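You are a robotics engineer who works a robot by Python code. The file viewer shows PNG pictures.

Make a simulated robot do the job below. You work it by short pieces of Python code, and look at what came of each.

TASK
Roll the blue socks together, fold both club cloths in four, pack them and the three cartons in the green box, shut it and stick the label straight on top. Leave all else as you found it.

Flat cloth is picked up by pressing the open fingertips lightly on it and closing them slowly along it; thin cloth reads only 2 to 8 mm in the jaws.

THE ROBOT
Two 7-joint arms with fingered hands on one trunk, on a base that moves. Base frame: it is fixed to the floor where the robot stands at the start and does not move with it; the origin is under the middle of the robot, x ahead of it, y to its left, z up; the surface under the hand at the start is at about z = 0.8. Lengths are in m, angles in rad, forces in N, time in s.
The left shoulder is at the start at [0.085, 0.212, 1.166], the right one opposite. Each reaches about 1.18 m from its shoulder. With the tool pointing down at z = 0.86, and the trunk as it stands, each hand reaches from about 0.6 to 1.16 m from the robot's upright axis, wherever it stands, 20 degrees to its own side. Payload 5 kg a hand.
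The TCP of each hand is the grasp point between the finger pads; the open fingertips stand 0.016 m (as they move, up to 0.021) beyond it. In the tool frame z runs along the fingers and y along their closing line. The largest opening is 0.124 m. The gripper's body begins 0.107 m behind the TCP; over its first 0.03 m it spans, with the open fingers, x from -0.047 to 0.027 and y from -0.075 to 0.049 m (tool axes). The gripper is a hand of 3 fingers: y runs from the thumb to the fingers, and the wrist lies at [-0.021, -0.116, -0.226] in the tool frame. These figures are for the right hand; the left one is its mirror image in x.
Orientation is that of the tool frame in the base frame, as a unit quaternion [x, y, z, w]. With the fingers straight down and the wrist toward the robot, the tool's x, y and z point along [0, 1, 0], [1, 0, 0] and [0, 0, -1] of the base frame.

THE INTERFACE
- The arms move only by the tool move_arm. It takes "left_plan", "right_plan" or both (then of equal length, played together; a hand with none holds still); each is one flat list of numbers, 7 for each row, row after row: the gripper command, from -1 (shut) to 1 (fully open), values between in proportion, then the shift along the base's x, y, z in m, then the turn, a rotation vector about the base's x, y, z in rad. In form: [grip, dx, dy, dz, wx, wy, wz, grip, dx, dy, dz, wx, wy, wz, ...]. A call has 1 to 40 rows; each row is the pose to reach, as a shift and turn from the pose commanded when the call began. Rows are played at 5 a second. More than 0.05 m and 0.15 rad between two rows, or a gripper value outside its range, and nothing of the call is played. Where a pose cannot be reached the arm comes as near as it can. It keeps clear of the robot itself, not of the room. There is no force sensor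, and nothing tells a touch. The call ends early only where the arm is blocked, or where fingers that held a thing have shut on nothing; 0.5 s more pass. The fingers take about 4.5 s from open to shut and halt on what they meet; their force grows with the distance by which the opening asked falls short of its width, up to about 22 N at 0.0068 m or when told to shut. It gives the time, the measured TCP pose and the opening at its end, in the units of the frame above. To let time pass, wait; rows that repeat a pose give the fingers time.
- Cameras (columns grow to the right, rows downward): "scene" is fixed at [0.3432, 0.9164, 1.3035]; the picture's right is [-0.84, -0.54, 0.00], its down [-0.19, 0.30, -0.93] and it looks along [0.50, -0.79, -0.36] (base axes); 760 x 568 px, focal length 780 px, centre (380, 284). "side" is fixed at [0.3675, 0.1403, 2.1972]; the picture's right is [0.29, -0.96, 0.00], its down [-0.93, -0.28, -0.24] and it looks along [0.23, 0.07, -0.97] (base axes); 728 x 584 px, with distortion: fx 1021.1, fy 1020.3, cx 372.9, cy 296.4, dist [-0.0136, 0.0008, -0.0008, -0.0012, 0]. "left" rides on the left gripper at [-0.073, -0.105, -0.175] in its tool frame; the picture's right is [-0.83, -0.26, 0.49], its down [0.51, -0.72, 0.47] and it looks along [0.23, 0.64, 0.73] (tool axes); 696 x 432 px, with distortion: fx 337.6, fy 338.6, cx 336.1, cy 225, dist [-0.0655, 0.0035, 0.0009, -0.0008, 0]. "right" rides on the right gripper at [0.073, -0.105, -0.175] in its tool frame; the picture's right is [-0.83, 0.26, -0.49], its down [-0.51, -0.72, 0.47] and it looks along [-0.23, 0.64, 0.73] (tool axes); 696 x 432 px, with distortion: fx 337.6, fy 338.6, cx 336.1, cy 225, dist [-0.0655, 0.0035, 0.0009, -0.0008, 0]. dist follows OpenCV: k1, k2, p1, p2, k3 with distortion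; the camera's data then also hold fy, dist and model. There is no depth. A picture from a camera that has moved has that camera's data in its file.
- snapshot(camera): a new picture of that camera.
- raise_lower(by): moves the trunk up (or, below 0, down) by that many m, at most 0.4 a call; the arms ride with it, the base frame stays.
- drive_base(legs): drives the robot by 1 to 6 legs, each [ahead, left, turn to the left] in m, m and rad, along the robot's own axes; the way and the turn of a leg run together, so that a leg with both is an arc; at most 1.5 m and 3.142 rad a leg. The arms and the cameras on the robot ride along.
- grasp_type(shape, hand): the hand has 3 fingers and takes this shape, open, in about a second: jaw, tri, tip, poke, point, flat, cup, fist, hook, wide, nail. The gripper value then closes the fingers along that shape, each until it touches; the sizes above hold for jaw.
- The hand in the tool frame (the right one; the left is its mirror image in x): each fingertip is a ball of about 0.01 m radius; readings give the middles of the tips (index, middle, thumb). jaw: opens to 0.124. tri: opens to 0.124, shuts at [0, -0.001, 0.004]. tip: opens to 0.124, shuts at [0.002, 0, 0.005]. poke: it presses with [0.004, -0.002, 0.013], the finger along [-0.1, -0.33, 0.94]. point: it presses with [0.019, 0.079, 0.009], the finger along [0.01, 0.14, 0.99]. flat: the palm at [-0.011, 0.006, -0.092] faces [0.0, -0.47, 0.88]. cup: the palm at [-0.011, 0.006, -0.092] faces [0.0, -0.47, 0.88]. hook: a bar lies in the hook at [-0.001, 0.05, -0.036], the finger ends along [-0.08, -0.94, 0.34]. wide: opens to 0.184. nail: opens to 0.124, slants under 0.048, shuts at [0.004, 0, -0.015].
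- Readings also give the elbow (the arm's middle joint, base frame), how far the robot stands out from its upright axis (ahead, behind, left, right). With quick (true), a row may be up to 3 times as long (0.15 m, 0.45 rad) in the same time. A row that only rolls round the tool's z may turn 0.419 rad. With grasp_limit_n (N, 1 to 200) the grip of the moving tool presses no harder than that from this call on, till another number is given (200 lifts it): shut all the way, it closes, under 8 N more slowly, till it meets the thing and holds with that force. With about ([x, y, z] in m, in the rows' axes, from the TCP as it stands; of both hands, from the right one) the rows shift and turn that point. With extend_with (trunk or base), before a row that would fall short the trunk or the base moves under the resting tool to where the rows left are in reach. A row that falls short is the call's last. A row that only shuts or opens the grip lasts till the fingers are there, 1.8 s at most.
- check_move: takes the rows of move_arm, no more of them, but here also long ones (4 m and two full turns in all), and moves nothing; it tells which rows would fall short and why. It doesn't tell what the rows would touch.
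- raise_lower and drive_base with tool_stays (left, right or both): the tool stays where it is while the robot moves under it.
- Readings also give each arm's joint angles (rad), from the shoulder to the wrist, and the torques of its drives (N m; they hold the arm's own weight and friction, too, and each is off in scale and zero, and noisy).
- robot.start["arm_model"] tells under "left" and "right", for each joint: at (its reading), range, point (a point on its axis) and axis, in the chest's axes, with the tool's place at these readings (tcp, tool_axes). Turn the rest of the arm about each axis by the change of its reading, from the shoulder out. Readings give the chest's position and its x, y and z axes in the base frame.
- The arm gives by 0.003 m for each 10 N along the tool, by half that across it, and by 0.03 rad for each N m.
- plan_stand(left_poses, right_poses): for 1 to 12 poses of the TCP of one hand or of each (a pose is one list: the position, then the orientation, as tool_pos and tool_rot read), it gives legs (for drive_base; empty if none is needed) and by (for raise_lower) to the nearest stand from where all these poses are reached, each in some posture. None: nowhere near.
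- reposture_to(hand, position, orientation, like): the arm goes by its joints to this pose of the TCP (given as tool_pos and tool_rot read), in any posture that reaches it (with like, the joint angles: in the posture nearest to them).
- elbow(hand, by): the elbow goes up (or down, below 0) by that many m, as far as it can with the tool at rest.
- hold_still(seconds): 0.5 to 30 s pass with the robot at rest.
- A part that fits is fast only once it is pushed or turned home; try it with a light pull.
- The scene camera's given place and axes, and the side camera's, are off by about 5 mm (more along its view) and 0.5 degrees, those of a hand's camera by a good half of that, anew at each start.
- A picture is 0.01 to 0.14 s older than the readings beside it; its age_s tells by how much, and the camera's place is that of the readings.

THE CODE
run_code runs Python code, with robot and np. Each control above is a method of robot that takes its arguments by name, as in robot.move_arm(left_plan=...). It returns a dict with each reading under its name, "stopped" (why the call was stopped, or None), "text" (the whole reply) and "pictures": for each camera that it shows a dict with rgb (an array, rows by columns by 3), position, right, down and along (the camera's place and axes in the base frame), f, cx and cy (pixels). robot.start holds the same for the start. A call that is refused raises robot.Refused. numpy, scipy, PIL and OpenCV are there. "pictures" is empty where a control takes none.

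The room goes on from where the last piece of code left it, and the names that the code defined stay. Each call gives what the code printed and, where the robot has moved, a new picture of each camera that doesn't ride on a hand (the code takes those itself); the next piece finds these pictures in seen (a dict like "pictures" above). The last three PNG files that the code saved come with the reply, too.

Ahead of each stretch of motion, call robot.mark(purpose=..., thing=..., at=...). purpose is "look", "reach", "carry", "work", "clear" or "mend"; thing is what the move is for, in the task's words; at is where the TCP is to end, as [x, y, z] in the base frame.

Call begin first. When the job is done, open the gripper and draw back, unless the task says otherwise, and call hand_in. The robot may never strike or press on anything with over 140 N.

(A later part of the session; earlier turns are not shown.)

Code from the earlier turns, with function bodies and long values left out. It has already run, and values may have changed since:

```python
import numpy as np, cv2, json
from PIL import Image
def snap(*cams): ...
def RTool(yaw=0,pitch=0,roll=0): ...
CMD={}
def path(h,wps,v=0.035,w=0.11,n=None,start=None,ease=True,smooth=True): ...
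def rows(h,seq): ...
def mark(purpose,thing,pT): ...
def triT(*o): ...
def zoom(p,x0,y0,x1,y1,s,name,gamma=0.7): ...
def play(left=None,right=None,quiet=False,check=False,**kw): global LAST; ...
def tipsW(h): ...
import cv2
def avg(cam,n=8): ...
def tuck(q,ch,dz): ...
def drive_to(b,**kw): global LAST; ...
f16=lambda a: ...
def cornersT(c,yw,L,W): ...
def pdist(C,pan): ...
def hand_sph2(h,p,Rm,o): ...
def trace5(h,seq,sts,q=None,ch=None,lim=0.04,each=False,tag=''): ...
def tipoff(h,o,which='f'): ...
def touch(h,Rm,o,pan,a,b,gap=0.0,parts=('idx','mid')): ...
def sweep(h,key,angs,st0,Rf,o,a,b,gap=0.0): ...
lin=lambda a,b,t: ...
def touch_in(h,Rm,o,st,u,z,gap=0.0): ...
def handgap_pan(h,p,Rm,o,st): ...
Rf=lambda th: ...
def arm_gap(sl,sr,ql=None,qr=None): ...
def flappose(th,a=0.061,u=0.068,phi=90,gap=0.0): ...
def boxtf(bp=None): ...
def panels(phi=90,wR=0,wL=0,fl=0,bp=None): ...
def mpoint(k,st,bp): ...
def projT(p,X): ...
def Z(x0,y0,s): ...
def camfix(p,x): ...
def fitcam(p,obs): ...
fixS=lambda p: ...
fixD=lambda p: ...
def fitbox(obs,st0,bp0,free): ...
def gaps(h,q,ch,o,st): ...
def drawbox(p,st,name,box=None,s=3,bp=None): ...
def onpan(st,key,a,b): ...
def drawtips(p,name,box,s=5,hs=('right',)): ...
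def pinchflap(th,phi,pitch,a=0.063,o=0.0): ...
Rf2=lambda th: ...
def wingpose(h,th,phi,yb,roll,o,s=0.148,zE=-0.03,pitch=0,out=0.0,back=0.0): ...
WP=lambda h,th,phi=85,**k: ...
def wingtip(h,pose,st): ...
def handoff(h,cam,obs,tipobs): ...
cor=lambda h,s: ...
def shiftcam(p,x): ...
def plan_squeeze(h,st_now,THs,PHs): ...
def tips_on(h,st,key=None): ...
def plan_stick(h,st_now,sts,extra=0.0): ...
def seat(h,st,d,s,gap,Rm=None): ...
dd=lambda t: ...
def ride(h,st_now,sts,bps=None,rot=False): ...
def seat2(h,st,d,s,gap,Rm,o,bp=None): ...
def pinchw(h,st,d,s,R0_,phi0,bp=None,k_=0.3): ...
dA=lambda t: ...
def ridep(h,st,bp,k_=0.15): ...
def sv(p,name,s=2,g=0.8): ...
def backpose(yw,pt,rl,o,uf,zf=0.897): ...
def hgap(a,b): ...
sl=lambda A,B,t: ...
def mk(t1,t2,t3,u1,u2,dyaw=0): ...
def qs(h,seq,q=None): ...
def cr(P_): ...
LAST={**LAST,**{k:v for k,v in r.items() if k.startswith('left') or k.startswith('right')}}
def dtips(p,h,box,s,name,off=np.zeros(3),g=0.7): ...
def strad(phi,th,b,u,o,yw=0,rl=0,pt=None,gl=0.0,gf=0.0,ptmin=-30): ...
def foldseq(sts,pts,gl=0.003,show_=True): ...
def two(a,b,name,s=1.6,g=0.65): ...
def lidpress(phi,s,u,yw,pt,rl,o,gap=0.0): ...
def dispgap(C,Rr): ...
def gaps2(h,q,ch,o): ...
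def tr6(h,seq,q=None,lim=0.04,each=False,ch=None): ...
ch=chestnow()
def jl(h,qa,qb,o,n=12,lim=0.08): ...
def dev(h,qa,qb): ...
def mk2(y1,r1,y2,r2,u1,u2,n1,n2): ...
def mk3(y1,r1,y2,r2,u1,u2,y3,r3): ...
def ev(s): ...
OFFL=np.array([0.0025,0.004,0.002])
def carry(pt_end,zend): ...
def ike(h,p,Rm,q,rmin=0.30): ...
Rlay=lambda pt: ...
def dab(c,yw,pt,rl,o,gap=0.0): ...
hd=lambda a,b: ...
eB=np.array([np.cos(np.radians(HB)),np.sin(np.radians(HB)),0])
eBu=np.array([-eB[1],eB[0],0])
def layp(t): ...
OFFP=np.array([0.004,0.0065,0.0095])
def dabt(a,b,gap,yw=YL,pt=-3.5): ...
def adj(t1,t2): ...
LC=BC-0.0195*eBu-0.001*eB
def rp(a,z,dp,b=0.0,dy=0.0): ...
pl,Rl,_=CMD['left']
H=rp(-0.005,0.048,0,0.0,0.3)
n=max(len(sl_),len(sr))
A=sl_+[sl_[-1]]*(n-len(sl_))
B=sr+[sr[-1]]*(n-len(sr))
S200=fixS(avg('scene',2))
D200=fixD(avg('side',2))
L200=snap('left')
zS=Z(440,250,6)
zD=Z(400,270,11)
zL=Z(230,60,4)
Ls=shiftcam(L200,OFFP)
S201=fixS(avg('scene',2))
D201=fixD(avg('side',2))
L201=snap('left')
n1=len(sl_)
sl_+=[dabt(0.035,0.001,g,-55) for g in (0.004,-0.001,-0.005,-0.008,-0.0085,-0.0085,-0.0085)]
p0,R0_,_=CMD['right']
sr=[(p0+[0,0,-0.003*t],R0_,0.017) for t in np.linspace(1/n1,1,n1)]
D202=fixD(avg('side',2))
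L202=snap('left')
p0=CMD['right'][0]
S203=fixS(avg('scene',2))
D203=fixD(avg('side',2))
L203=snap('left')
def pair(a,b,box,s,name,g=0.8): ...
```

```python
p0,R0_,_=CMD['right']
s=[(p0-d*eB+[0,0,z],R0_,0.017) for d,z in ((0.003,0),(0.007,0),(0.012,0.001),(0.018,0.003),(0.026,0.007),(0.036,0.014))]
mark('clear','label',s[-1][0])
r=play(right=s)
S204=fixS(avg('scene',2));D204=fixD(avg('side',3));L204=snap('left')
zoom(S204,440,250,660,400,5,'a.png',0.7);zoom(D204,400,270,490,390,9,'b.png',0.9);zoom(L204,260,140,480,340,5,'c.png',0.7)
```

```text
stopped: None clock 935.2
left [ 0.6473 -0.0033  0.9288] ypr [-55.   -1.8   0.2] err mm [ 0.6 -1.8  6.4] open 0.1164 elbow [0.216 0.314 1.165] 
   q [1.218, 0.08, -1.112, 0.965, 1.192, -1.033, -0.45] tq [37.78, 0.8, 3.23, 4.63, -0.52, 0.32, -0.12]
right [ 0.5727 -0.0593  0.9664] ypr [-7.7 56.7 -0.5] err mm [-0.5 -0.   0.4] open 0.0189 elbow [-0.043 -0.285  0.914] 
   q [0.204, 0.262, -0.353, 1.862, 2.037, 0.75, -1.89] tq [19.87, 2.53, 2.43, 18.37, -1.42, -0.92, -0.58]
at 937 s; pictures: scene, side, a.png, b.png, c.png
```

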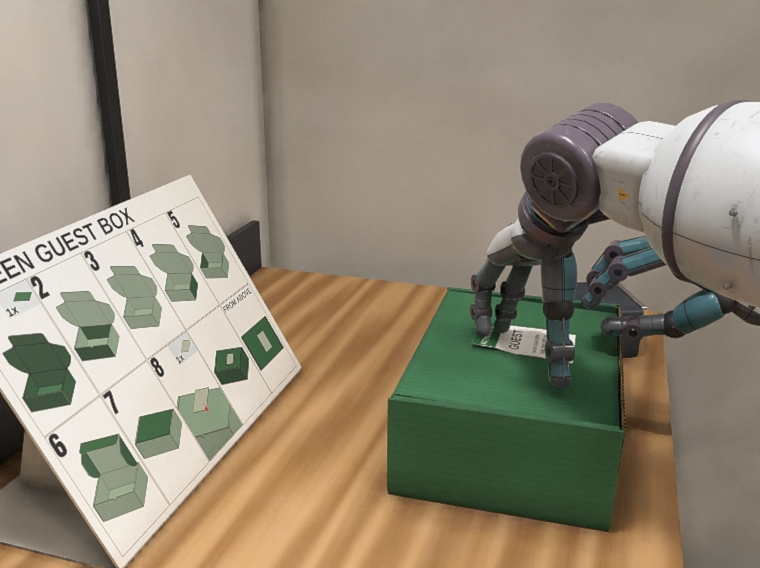

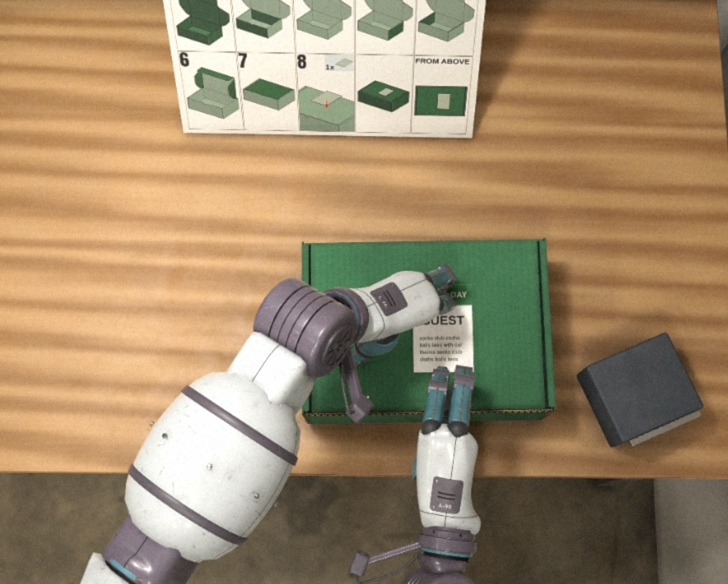

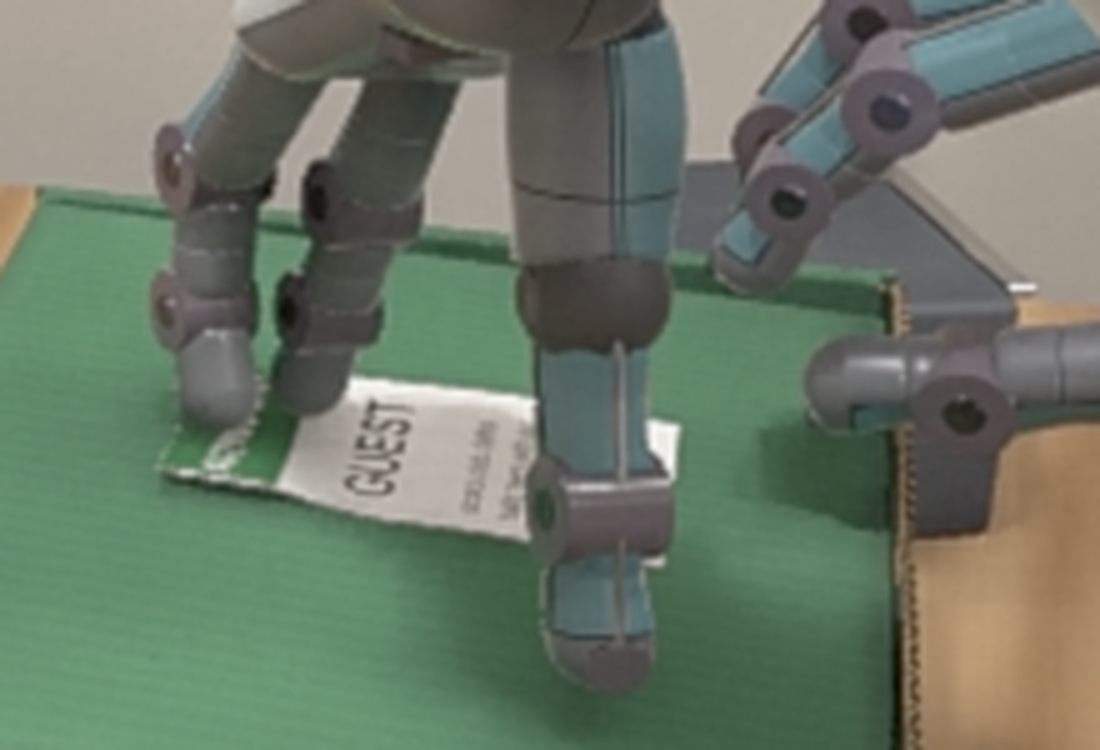

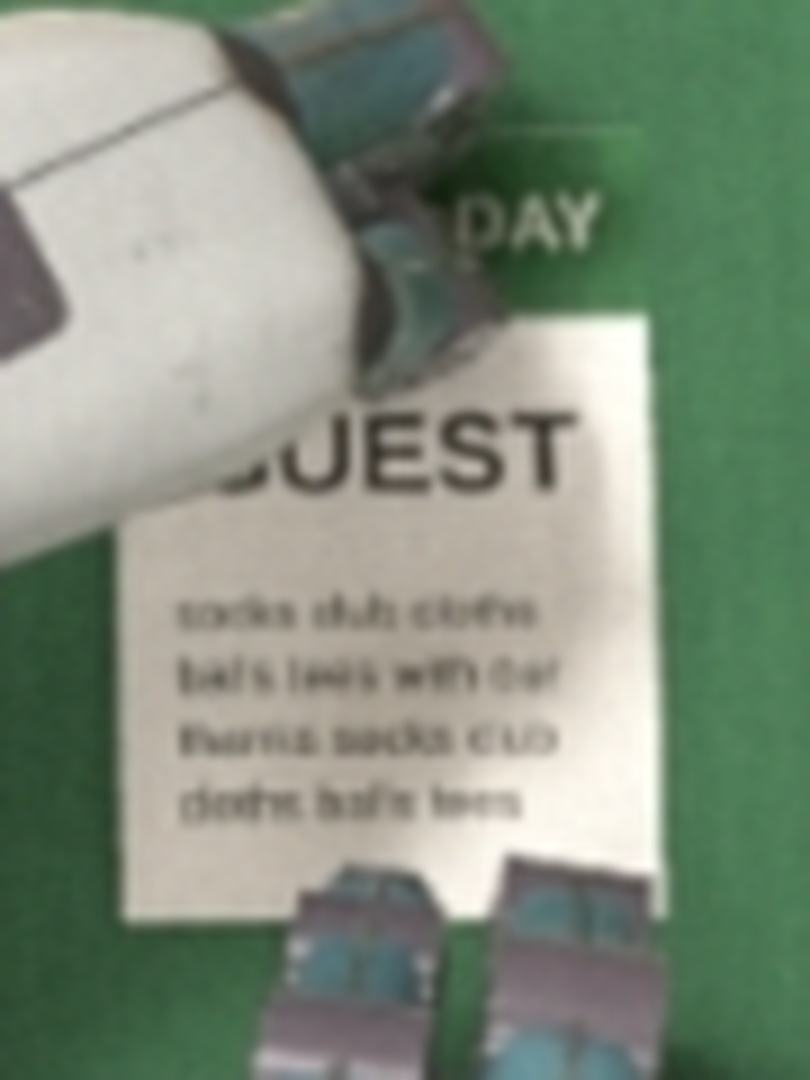

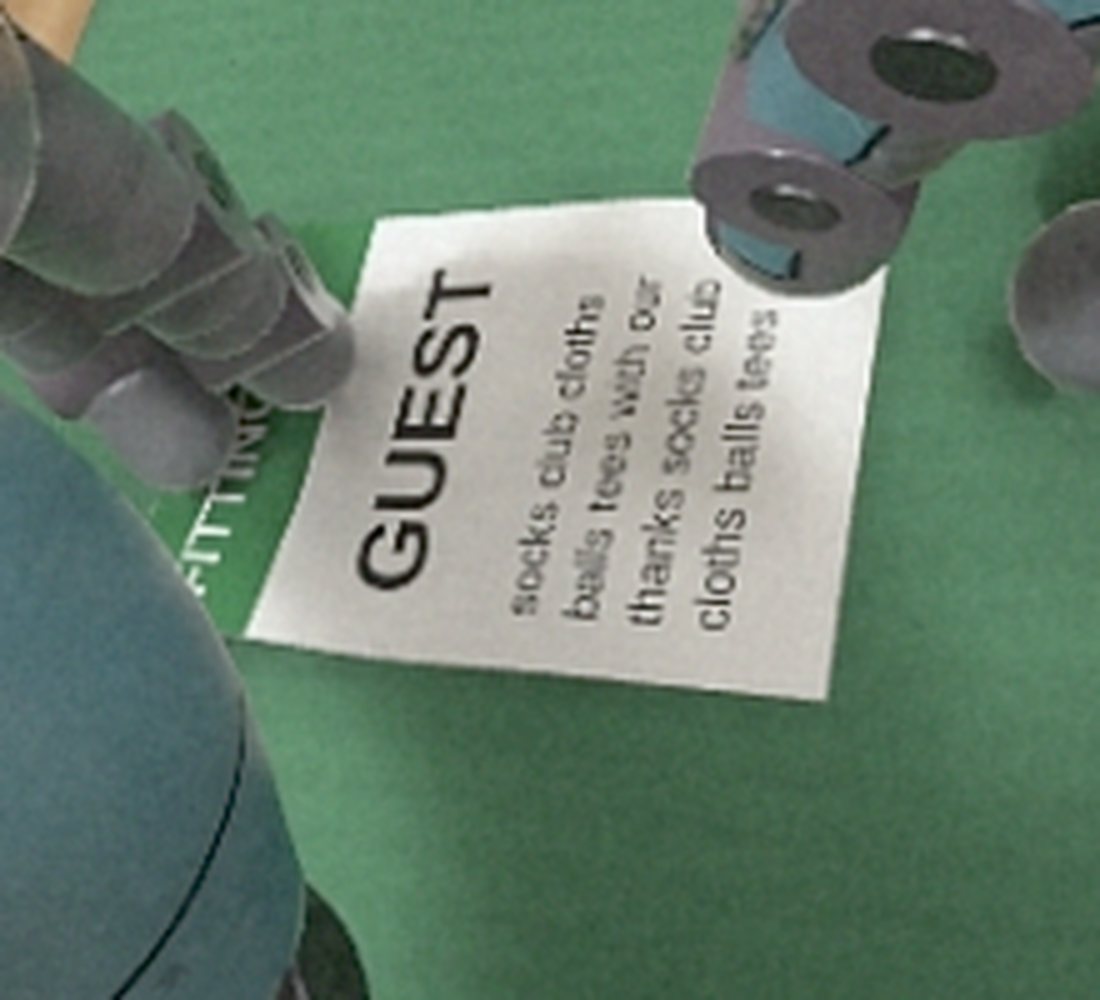

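```python
def dabt2(a,b,gap,yw=-58,pt=-7,rl=3.5):
    Rm=RTool(yw,pt,rl);ts=[Rm@np.array(t) for t in ([-0.0094,0.0709,0.0039],[0.0164,0.0725,0.0047])];t=(ts[0]+ts[1])/2
    c=LC+a*eB+b*eBu;p=c-t;p[2]=c[2]+0.0105+gap-t[2];return (p-OFFP,Rm,0.124)
Rm=dabt2(0,0,0)[1];print([np.round(Rm@np.array(t),4) for t in LAST['left_fingertips']],[np.round(t+OFFP-LC,4) for t in tipsW('left')])
zs=lambda a:-0.001-(0.035-a)*0.023
def dabs(pts,start):
    seq=[];a0,b0=start
    for a,b in pts:
        seq+=[dabt2(a0,b0,zs(a0)+0.002),dabt2(a0*0.85+a*0.15,b0*0.85+b*0.15,zs(a0)+0.009),dabt2(a0*0.3+a*0.7,b0*0.3+b*0.7,zs(a)+0.010),dabt2(a,b,zs(a)+0.005),dabt2(a,b,zs(a)-0.001),dabt2(a,b,zs(a)-0.006),dabt2(a,b,zs(a)-0.0065),dabt2(a,b,zs(a)-0.0065)]
        a0,b0=a,b
    return seq
d1=dabs([(-0.001,0),(-0.039,0),(-0.039,-0.024),(-0.001,-0.024)],(0.035,0.001))
d2=dabs([(0.037,-0.024),(0.037,0.024),(-0.001,0.024),(-0.039,0.024)],(-0.001,-0.024))
print(np.round(CMD['left'][0],4),np.round(d1[0][0],4));tr6('left',[(p+OFFP,a,o) for p,a,o in d1+d2],lim=0.03)
sr=path('right',[([0.535,-0.10,0.995],RTool(-10,58,0),0.06),([0.49,-0.21,1.03],RTool(-10,62,0),0.124)],v=0.028)
q=np.array(LAST['right_joint angles'])
for p,Rm,o in sr:
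    q,e,pts=ike('right',p,Rm,q);g=gaps2('right',q,ch,o);print(np.round(p,3),np.round(q,2),np.round(pts[3],2),{k:(round(float(v),3),l) for k,(v,l) in g.items() if v<0.1})
B=sr+[sr[-1]]*(len(d1)-len(sr));print(min(hgap((a[0]+OFFP,a[1],a[2]),(b[0]+OFFL,b[1],b[2])) for a,b in zip(d1,B)))
print(robot.check_move(left_plan=rows('left',d1),right_plan=rows('right',B))['text'])
```

```text
[array([ 0.0297, -0.0638, -0.0131]), array([ 0.051 , -0.0517, -0.013 ]), array([-0.0379,  0.0608,  0.0063])] [array([ 0.0239, -0.0056,  0.0106]), array([0.0445, 0.0075, 0.0094]), array([-0.0498,  0.117 ,  0.0166])]
[ 0.6467 -0.0015  0.9224] [ 0.6501 -0.0014  0.9363]
  left [ 1.19  0.22 -1.18  1.27  1.11 -1.14 -0.31] elb [0.19 0.38 1.16] err 0.0003 marg 0.4 q6 -1.08 dq 0.1 {'lid': (-0.01, 'idx0'), 'bF': (0.009, 'thb0'), 'bL': (0.016, 'thb0')}
[ 0.563 -0.068  0.974] [ 0.18  0.27 -0.34  1.9   2.04  0.76 -1.9 ] [-0.05 -0.29  0.91] {'lid': (0.01, 'thb0'), 'bF': (0.005, 'thb0')}
[ 0.551 -0.08   0.983] [ 0.16  0.28 -0.33  1.95  2.05  0.78 -1.91] [-0.06 -0.3   0.91] {'lid': (0.025, 'thb0'), 'bF': (0.019, 'thb0'), 'bR': (0.098, 'thb0')}
[ 0.538 -0.096  0.993] [ 0.13  0.3  -0.32  1.99  2.05  0.79 -1.92] [-0.08 -0.31  0.92] {'lid': (0.041, 'thb0'), 'bF': (0.035, 'thb0'), 'bR': (0.089, 'thb0')}
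[ 0.527 -0.114  1.001] [ 0.09  0.33 -0.29  2.03  2.06  0.79 -1.91] [-0.09 -0.33  0.92] {'lid': (0.057, 'thb0'), 'bF': (0.049, 'thb0'), 'bR': (0.085, 'thb0')}
[ 0.516 -0.134  1.01 ] [ 0.06  0.36 -0.27  2.07  2.07  0.78 -1.9 ] [-0.1  -0.34  0.92] {'lid': (0.069, 'thb0'), 'bF': (0.061, 'thb0'), 'bR': (0.08, 'thb0')}
[ 0.506 -0.155  1.017] [ 0.02  0.39 -0.24  2.1   2.07  0.77 -1.88] [-0.11 -0.36  0.93] {'lid': (0.08, 'thb0'), 'bF': (0.072, 'thb0'), 'bR': (0.079, 'thb0')}
[ 0.499 -0.176  1.023] [-0.01  0.42 -0.2   2.13  2.08  0.75 -1.85] [-0.12 -0.38  0.94] {'lid': (0.089, 'thb0'), 'bF': (0.081, 'thb0'), 'bR': (0.082, 'thb0')}
[ 0.493 -0.195  1.027] [-0.04  0.45 -0.17  2.14  2.08  0.74 -1.83] [-0.13 -0.39  0.94] {'lid': (0.095, 'thb0'), 'wall': (0.087, 'arm'), 'bF': (0.087, 'thb0'), 'bR': (0.087, 'thb0')}
[ 0.49 -0.21  1.03] [-0.06  0.47 -0.14  2.15  2.08  0.72 -1.8 ] [-0.14 -0.4   0.95] {'wall': (0.076, 'arm'), 'bF': (0.091, 'thb0'), 'bR': (0.091, 'thb0')}
(0.055, 'body', 'idx0.7')
every row is in reach
left fingertips at the last pose, as now bent (base frame): [[0.645, 0.093, 0.914], [0.662, 0.11, 0.914], [0.544, 0.193, 0.933]]
right fingertips at the last pose, as now bent (base frame): [[0.541, -0.055, 1.044], [0.543, -0.079, 1.044], [0.522, -0.066, 1.011]]
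at 940 s; pictures: scene, side
```

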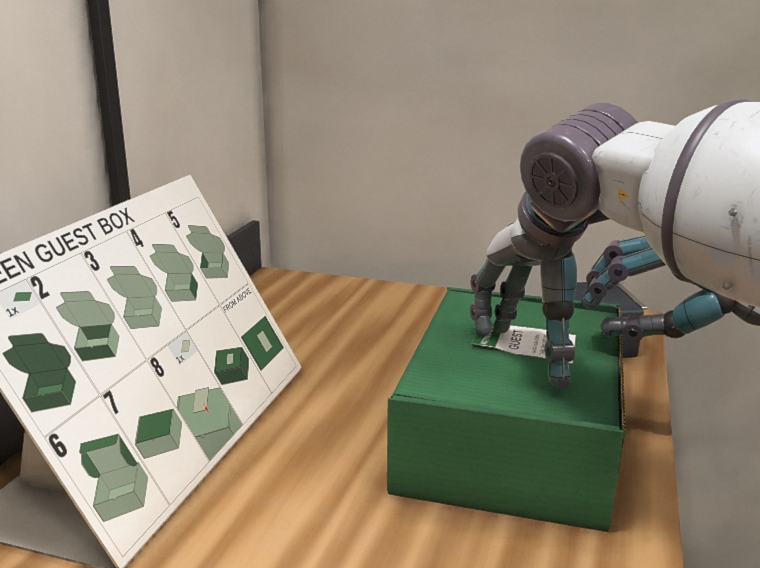

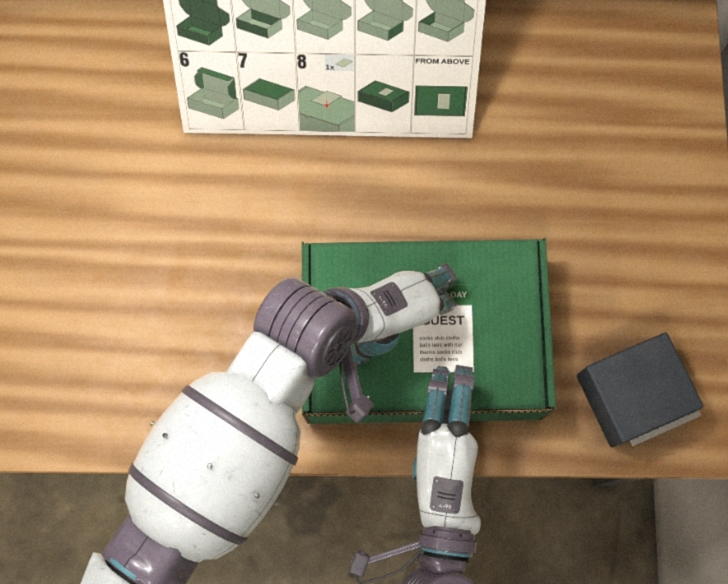

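```python
d1=dabs([(-0.001,0),(-0.039,0)],(0.035,0.001))
d1[0]=dabt(0.035,0.001,0.002,-55);d1[1]=dabt2(0.031,0.001,0.009,-56.5,-5,1.7)
mark('work','label',d1[-1][0])
r=play(left=d1,right=sr);print(LAST['left_fingertips'],[np.round(t+OFFP-LC,4) for t in tipsW('left')])
S205=fixS(avg('scene',2));D205=fixD(avg('side',3));L205=avg('left',2)
zoom(S205,440,250,660,400,5,'a.png',0.7);zoom(D205,400,270,490,390,9,'b.png',0.9);zoom(L205,200,140,460,360,5,'c.png',0.7)
```

```text
stopped: None clock 944.1
left [ 0.5766 -0.0055  0.9303] ypr [-57.9  -5.6   3.5] err mm [ 0.4 -1.   4.2] open 0.1161 elbow [0.195 0.362 1.149] 
   q [1.182, 0.19, -1.182, 1.269, 1.082, -1.11, -0.278] tq [36.93, -0.81, 4.97, 6.0, 0.18, 0.62, -0.13]
right [ 0.49   -0.2102  1.0297] ypr [-10.  62.  -0.] err mm [-0.  -0.2 -0.3] open 0.117 elbow [-0.139 -0.405  0.948] 
   q [-0.063, 0.469, -0.141, 2.152, 2.075, 0.726, -1.798] tq [12.42, 13.18, 4.71, 18.19, -1.27, -0.78, -0.7]
[[-0.0094, 0.0709, 0.0039], [0.0163, 0.071, 0.0047], [0.0005, -0.0719, 0.0025]] [array([-0.0497, -0.0086,  0.007 ]), array([-0.0279,  0.005 ,  0.0077]), array([-0.1176,  0.1164,  0.0228])]
at 947 s; pictures: scene, side, a.png, b.png, c.png
```

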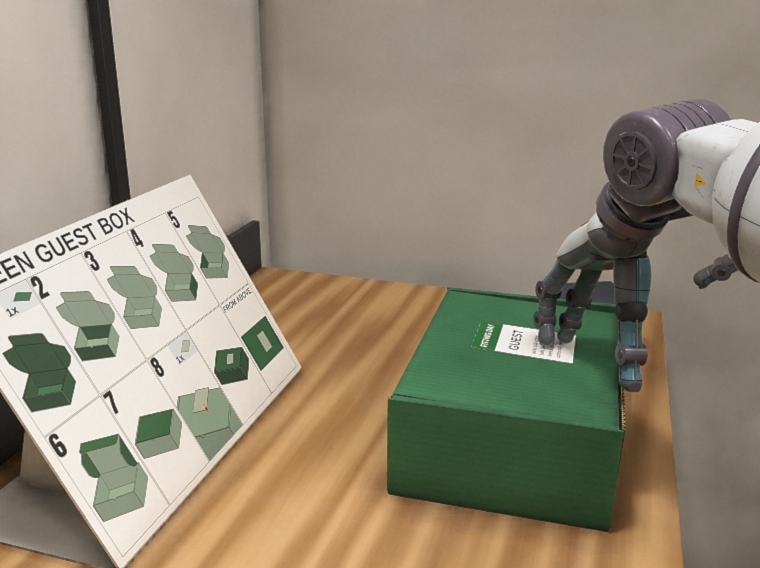

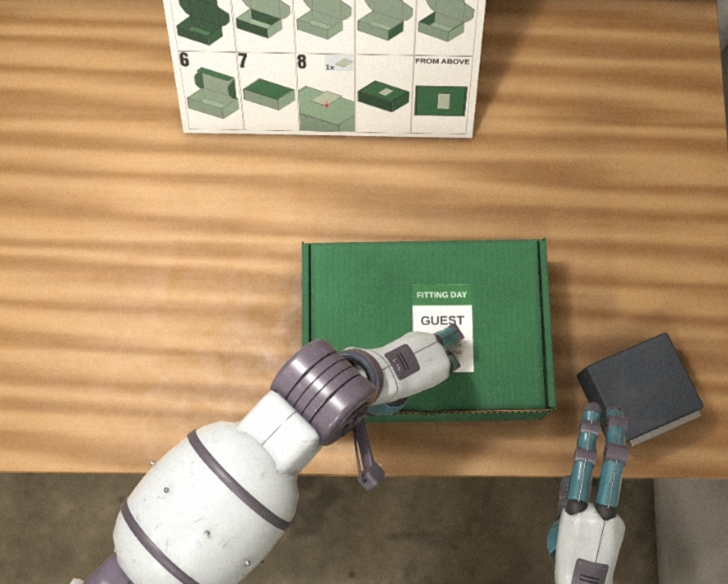

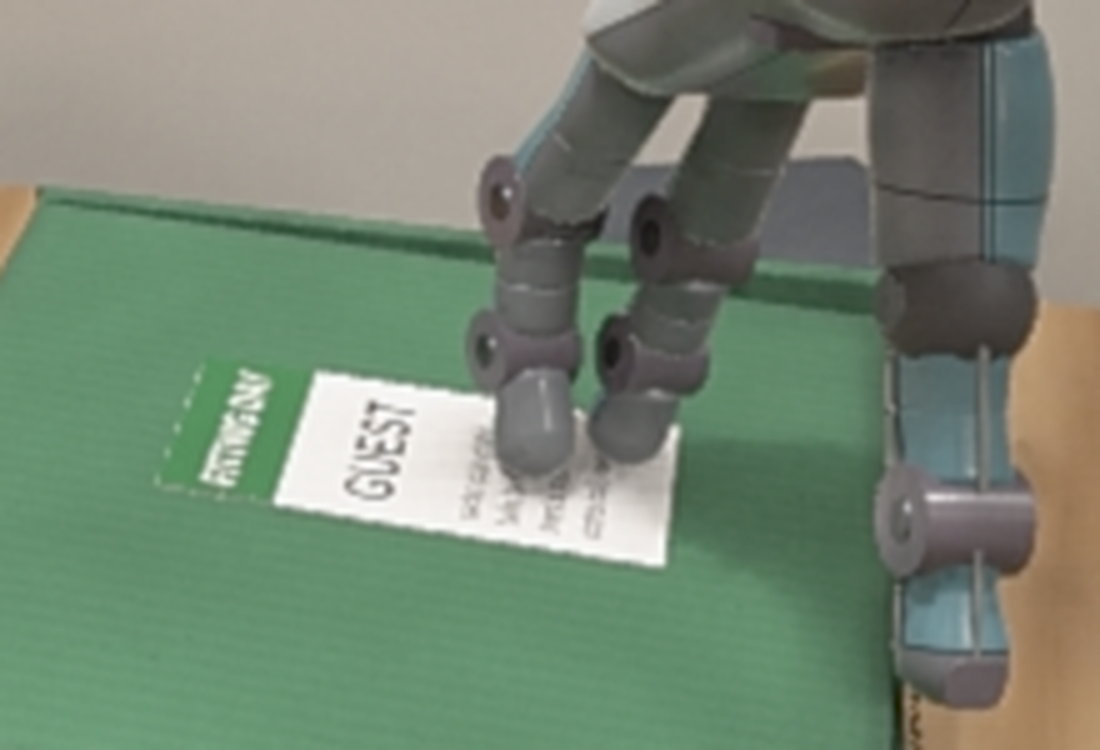

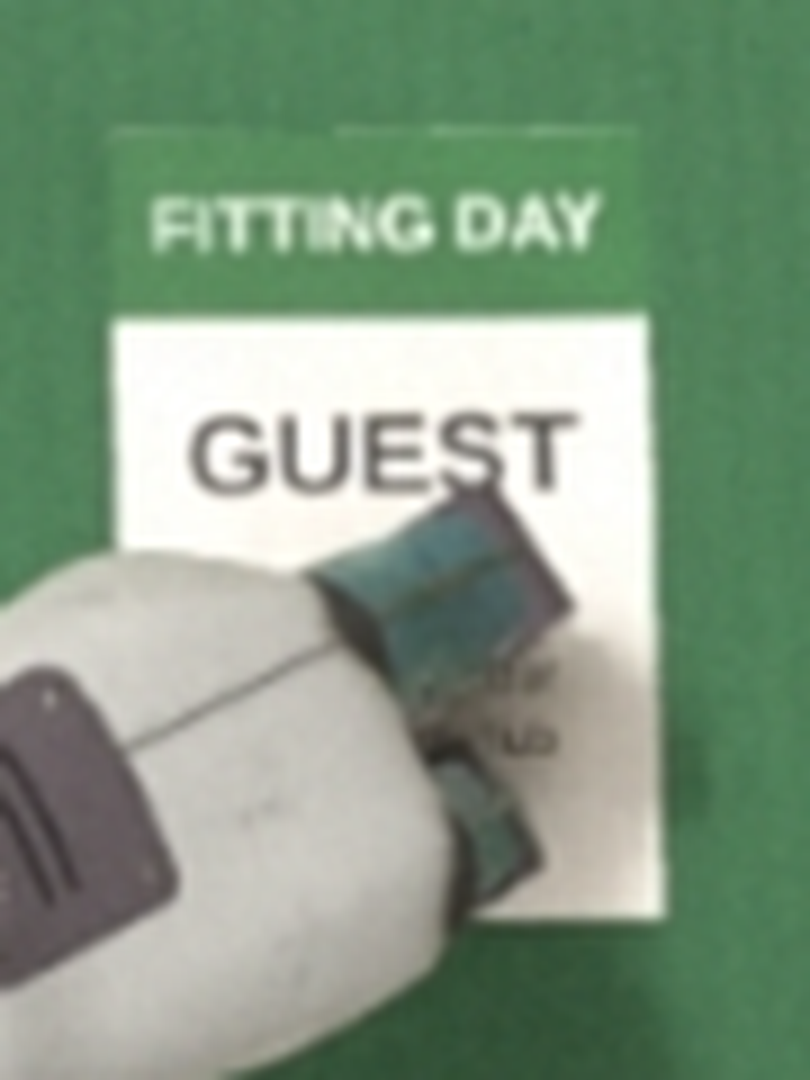

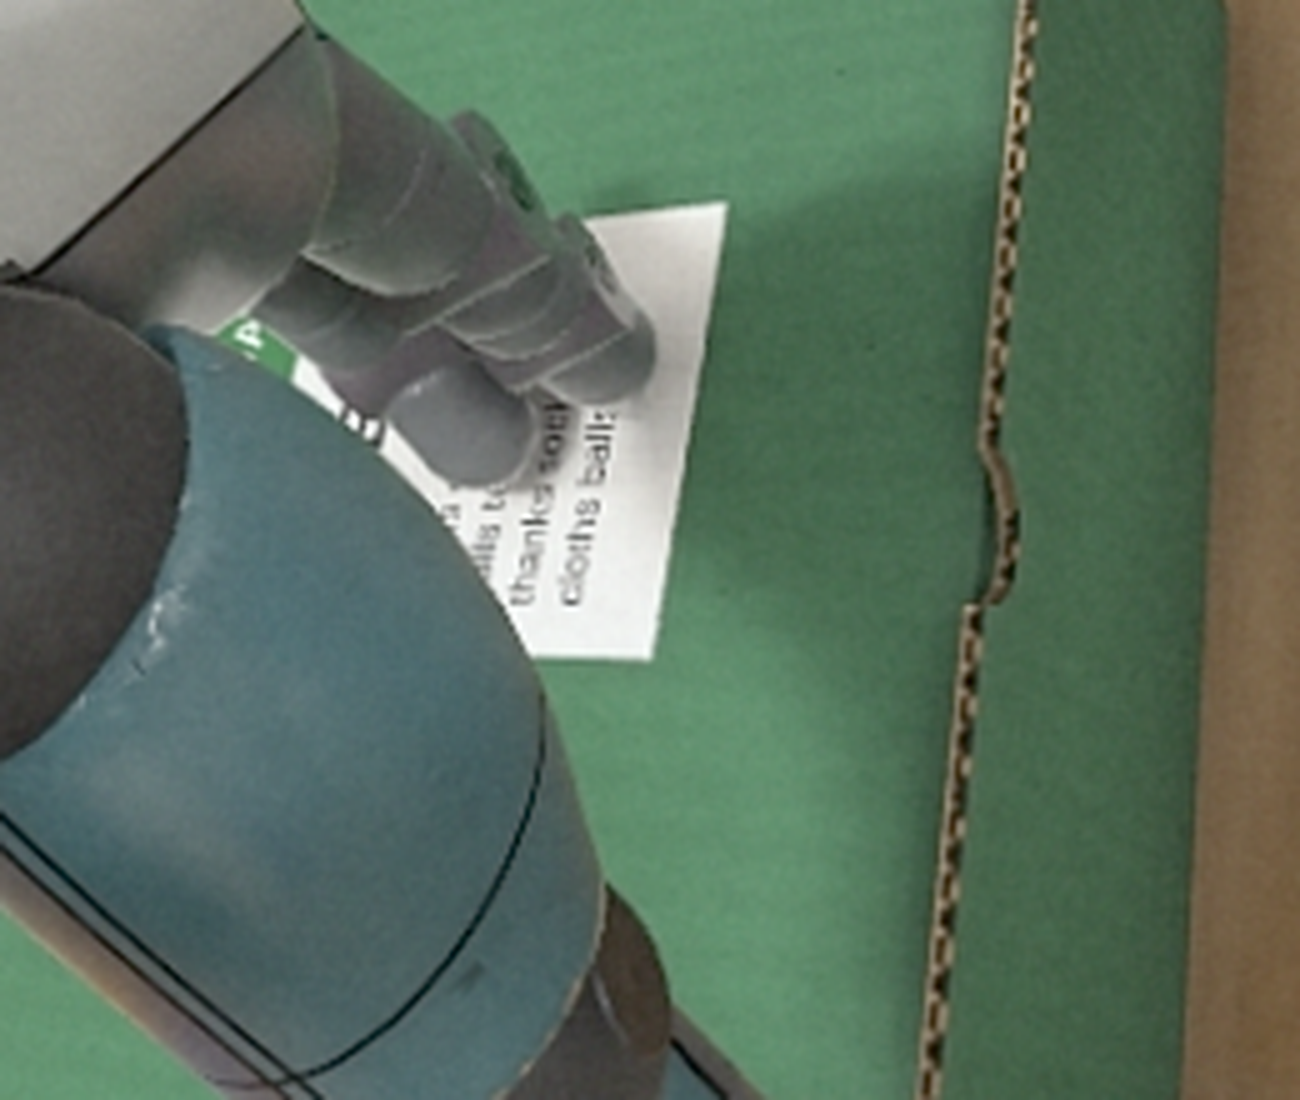

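```python
d1=dabs([(-0.039,-0.024),(-0.001,-0.024),(0.037,-0.024)],(-0.039,0))
mark('work','label',d1[-1][0])
r=play(left=d1);print([np.round(t+OFFP-LC,4) for t in tipsW('left')])
S206=fixS(avg('scene',2));L206=avg('left',2)
d2=dabs([(0.037,0.024),(-0.001,0.024),(-0.039,0.024)],(0.037,-0.024))
d2.insert(2,dabt2(0.037,-0.002,zs(0.037)+0.012))
mark('work','label',d2[-1][0])
r=play(left=d2);print([np.round(t+OFFP-LC,4) for t in tipsW('left')])
S207=fixS(avg('scene',2));D207=fixD(avg('side',3));L207=avg('left',2)
pair(S206,S207,(455,290,605,380),5,'a.png',0.7);zoom(D207,400,270,490,390,9,'b.png',0.9);pair(L206,L207,(230,140,470,360),3.2,'c.png',0.7)
```

```text
stopped: None clock 952.0
left [ 0.6544 -0.0269  0.9329] ypr [-58.1  -5.9   3.8] err mm [ 1.6 -0.6  5.1] open 0.1155 elbow [0.23  0.28  1.182] 
   q [1.258, 0.007, -1.147, 0.895, 1.147, -1.068, -0.476] tq [38.91, -1.93, 3.61, 5.21, 0.12, 0.26, -0.19]
right [ 0.4896 -0.2106  1.0295] ypr [-10.  62.  -0.] err mm [-0.4 -0.6 -0.5] open 0.117 elbow [-0.139 -0.405  0.948] 
   q [-0.065, 0.469, -0.141, 2.152, 2.075, 0.724, -1.798] tq [12.68, 12.46, 4.93, 18.52, -1.33, -0.77, -0.64]
[array([ 0.028 , -0.03  ,  0.0092]), array([ 0.0499, -0.0165,  0.0115]), array([-0.0396,  0.0951,  0.0258])]
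stopped: None clock 958.8
left [0.5759 0.0183 0.9302] ypr [-58.   -5.7   3.7] err mm [ 0.4 -1.2  4.1] open 0.1161 elbow [0.19  0.379 1.148] 
   q [1.178, 0.229, -1.175, 1.292, 1.096, -1.112, -0.298] tq [37.01, 0.57, 6.42, 5.31, -0.12, 0.77, -0.24]
right [ 0.4893 -0.2108  1.0299] ypr [-10.  62.  -0.] err mm [-0.7 -0.8 -0.1] open 0.117 elbow [-0.139 -0.405  0.948] 
   q [-0.065, 0.469, -0.141, 2.154, 2.077, 0.726, -1.799] tq [12.24, 13.27, 4.73, 18.45, -1.22, -0.75, -0.65]
[array([-0.0506,  0.0152,  0.0068]), array([-0.0297,  0.0293,  0.0073]), array([-0.1182,  0.1403,  0.0228])]
at 961 s; pictures: scene, side, a.png, b.png, c.png
```

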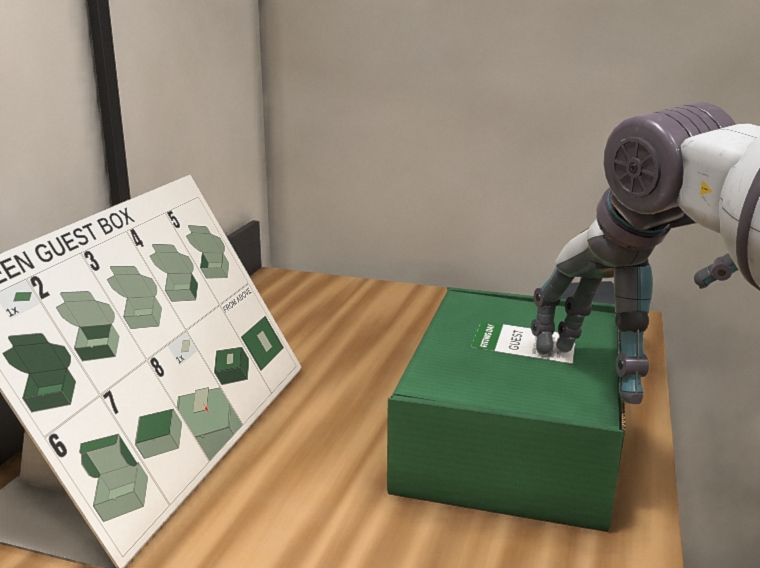

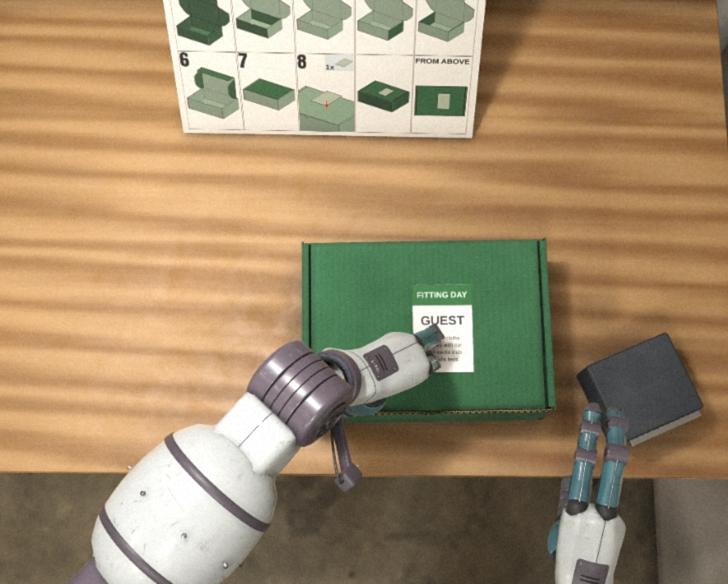

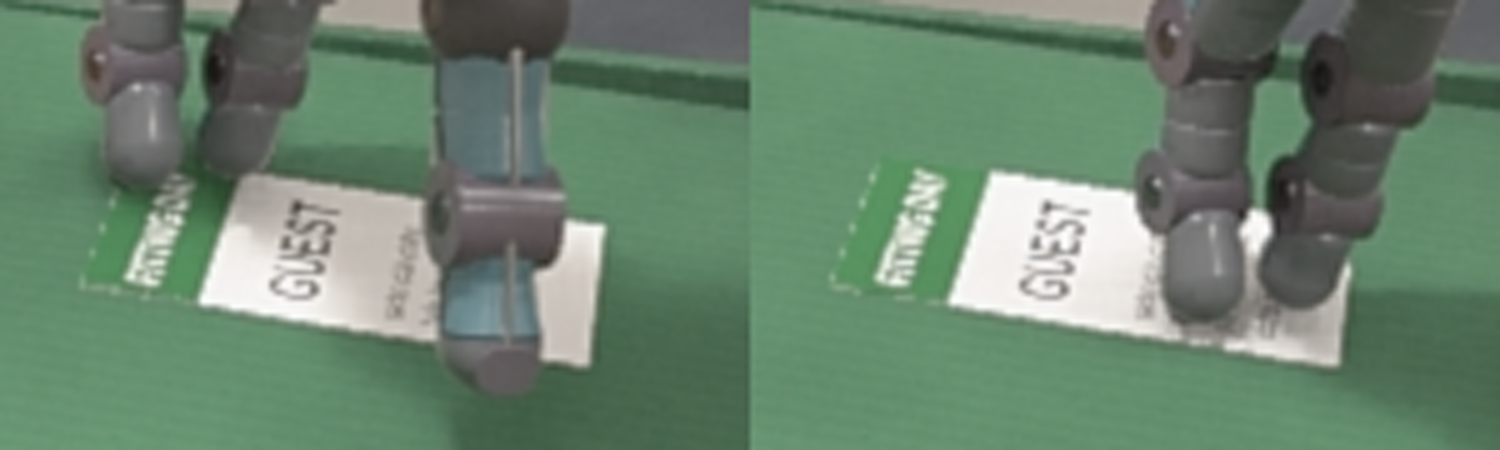

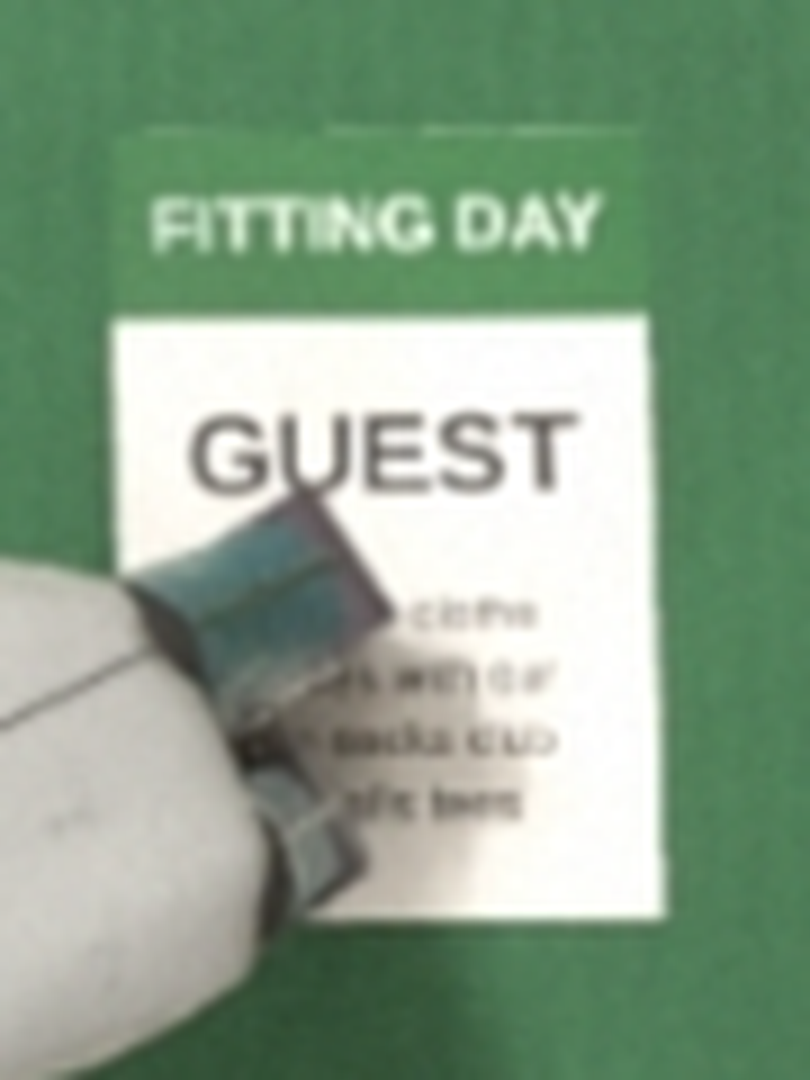

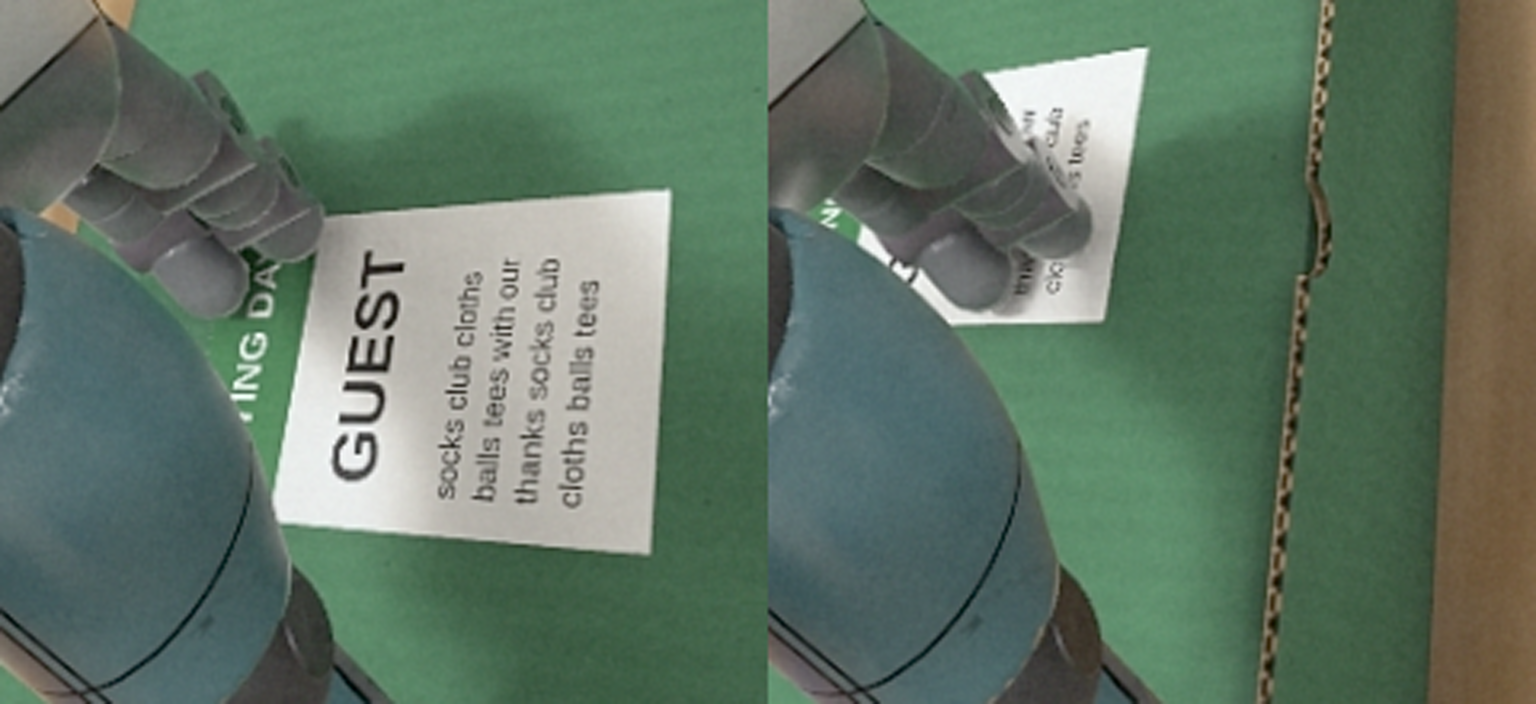

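```python
z0=zs(-0.039)
s=[dabt2(-0.039,0.024,z0-0.003),dabt2(-0.039,0.0215,z0-0.0025),dabt2(-0.039,0.019,z0-0.0025),dabt2(-0.039,0.017,z0-0.0025),dabt2(-0.039,0.017,z0-0.001),dabt2(-0.039,0.017,z0+0.006)]
mark('work','label',s[-1][0])
r=play(left=s,quiet=True)
pe=s[-1][0]
s2=path('left',[(pe+[-0.005,0.015,0.04],None,0.124),([0.53,0.15,1.02],RTool(-40,6,0),0.124),([0.50,0.29,1.03],RTool(-20,20,0),0.124)],v=0.035);tr6('left',s2,lim=0.03)
mark('clear','green box',s2[-1][0])
r=play(left=s2)
S208=fixS(avg('scene',4));D208=fixD(avg('side',6));L208=avg('left',2)
zoom(S208,360,240,660,550,4,'a.png',0.65);zoom(D208,290,225,570,430,4,'b.png',0.8);pair(D205,D208,(400,270,490,390),8,'c.png',0.9)
```

```text
left [ 0.83  0.84 -0.81  1.93  0.74 -0.82  0.38] elb [-0.04  0.61  1.13] err 0.0 marg 0.58 q6 -0.82 dq 0.09 {'lid': (0.013, 'idx0')}
stopped: None clock 966.2
left [0.5004 0.2897 1.0298] ypr [-20.1  20.    0.2] err mm [ 0.4 -0.3 -0.2] open 0.1164 elbow [-0.038  0.606  1.131] 
   q [0.826, 0.845, -0.81, 1.93, 0.744, -0.82, 0.377] tq [30.53, 11.25, 9.66, 6.16, -0.44, 2.37, -0.18]
right [ 0.4907 -0.2108  1.0299] ypr [-10.  62.  -0.] err mm [ 0.7 -0.8 -0.1] open 0.117 elbow [-0.139 -0.405  0.948] 
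   q [-0.065, 0.469, -0.141, 2.154, 2.077, 0.726, -1.799] tq [12.42, 12.14, 4.46, 18.32, -1.43, -0.73, -0.63]
at 970 s; pictures: scene, side, a.png, b.png, c.png
```

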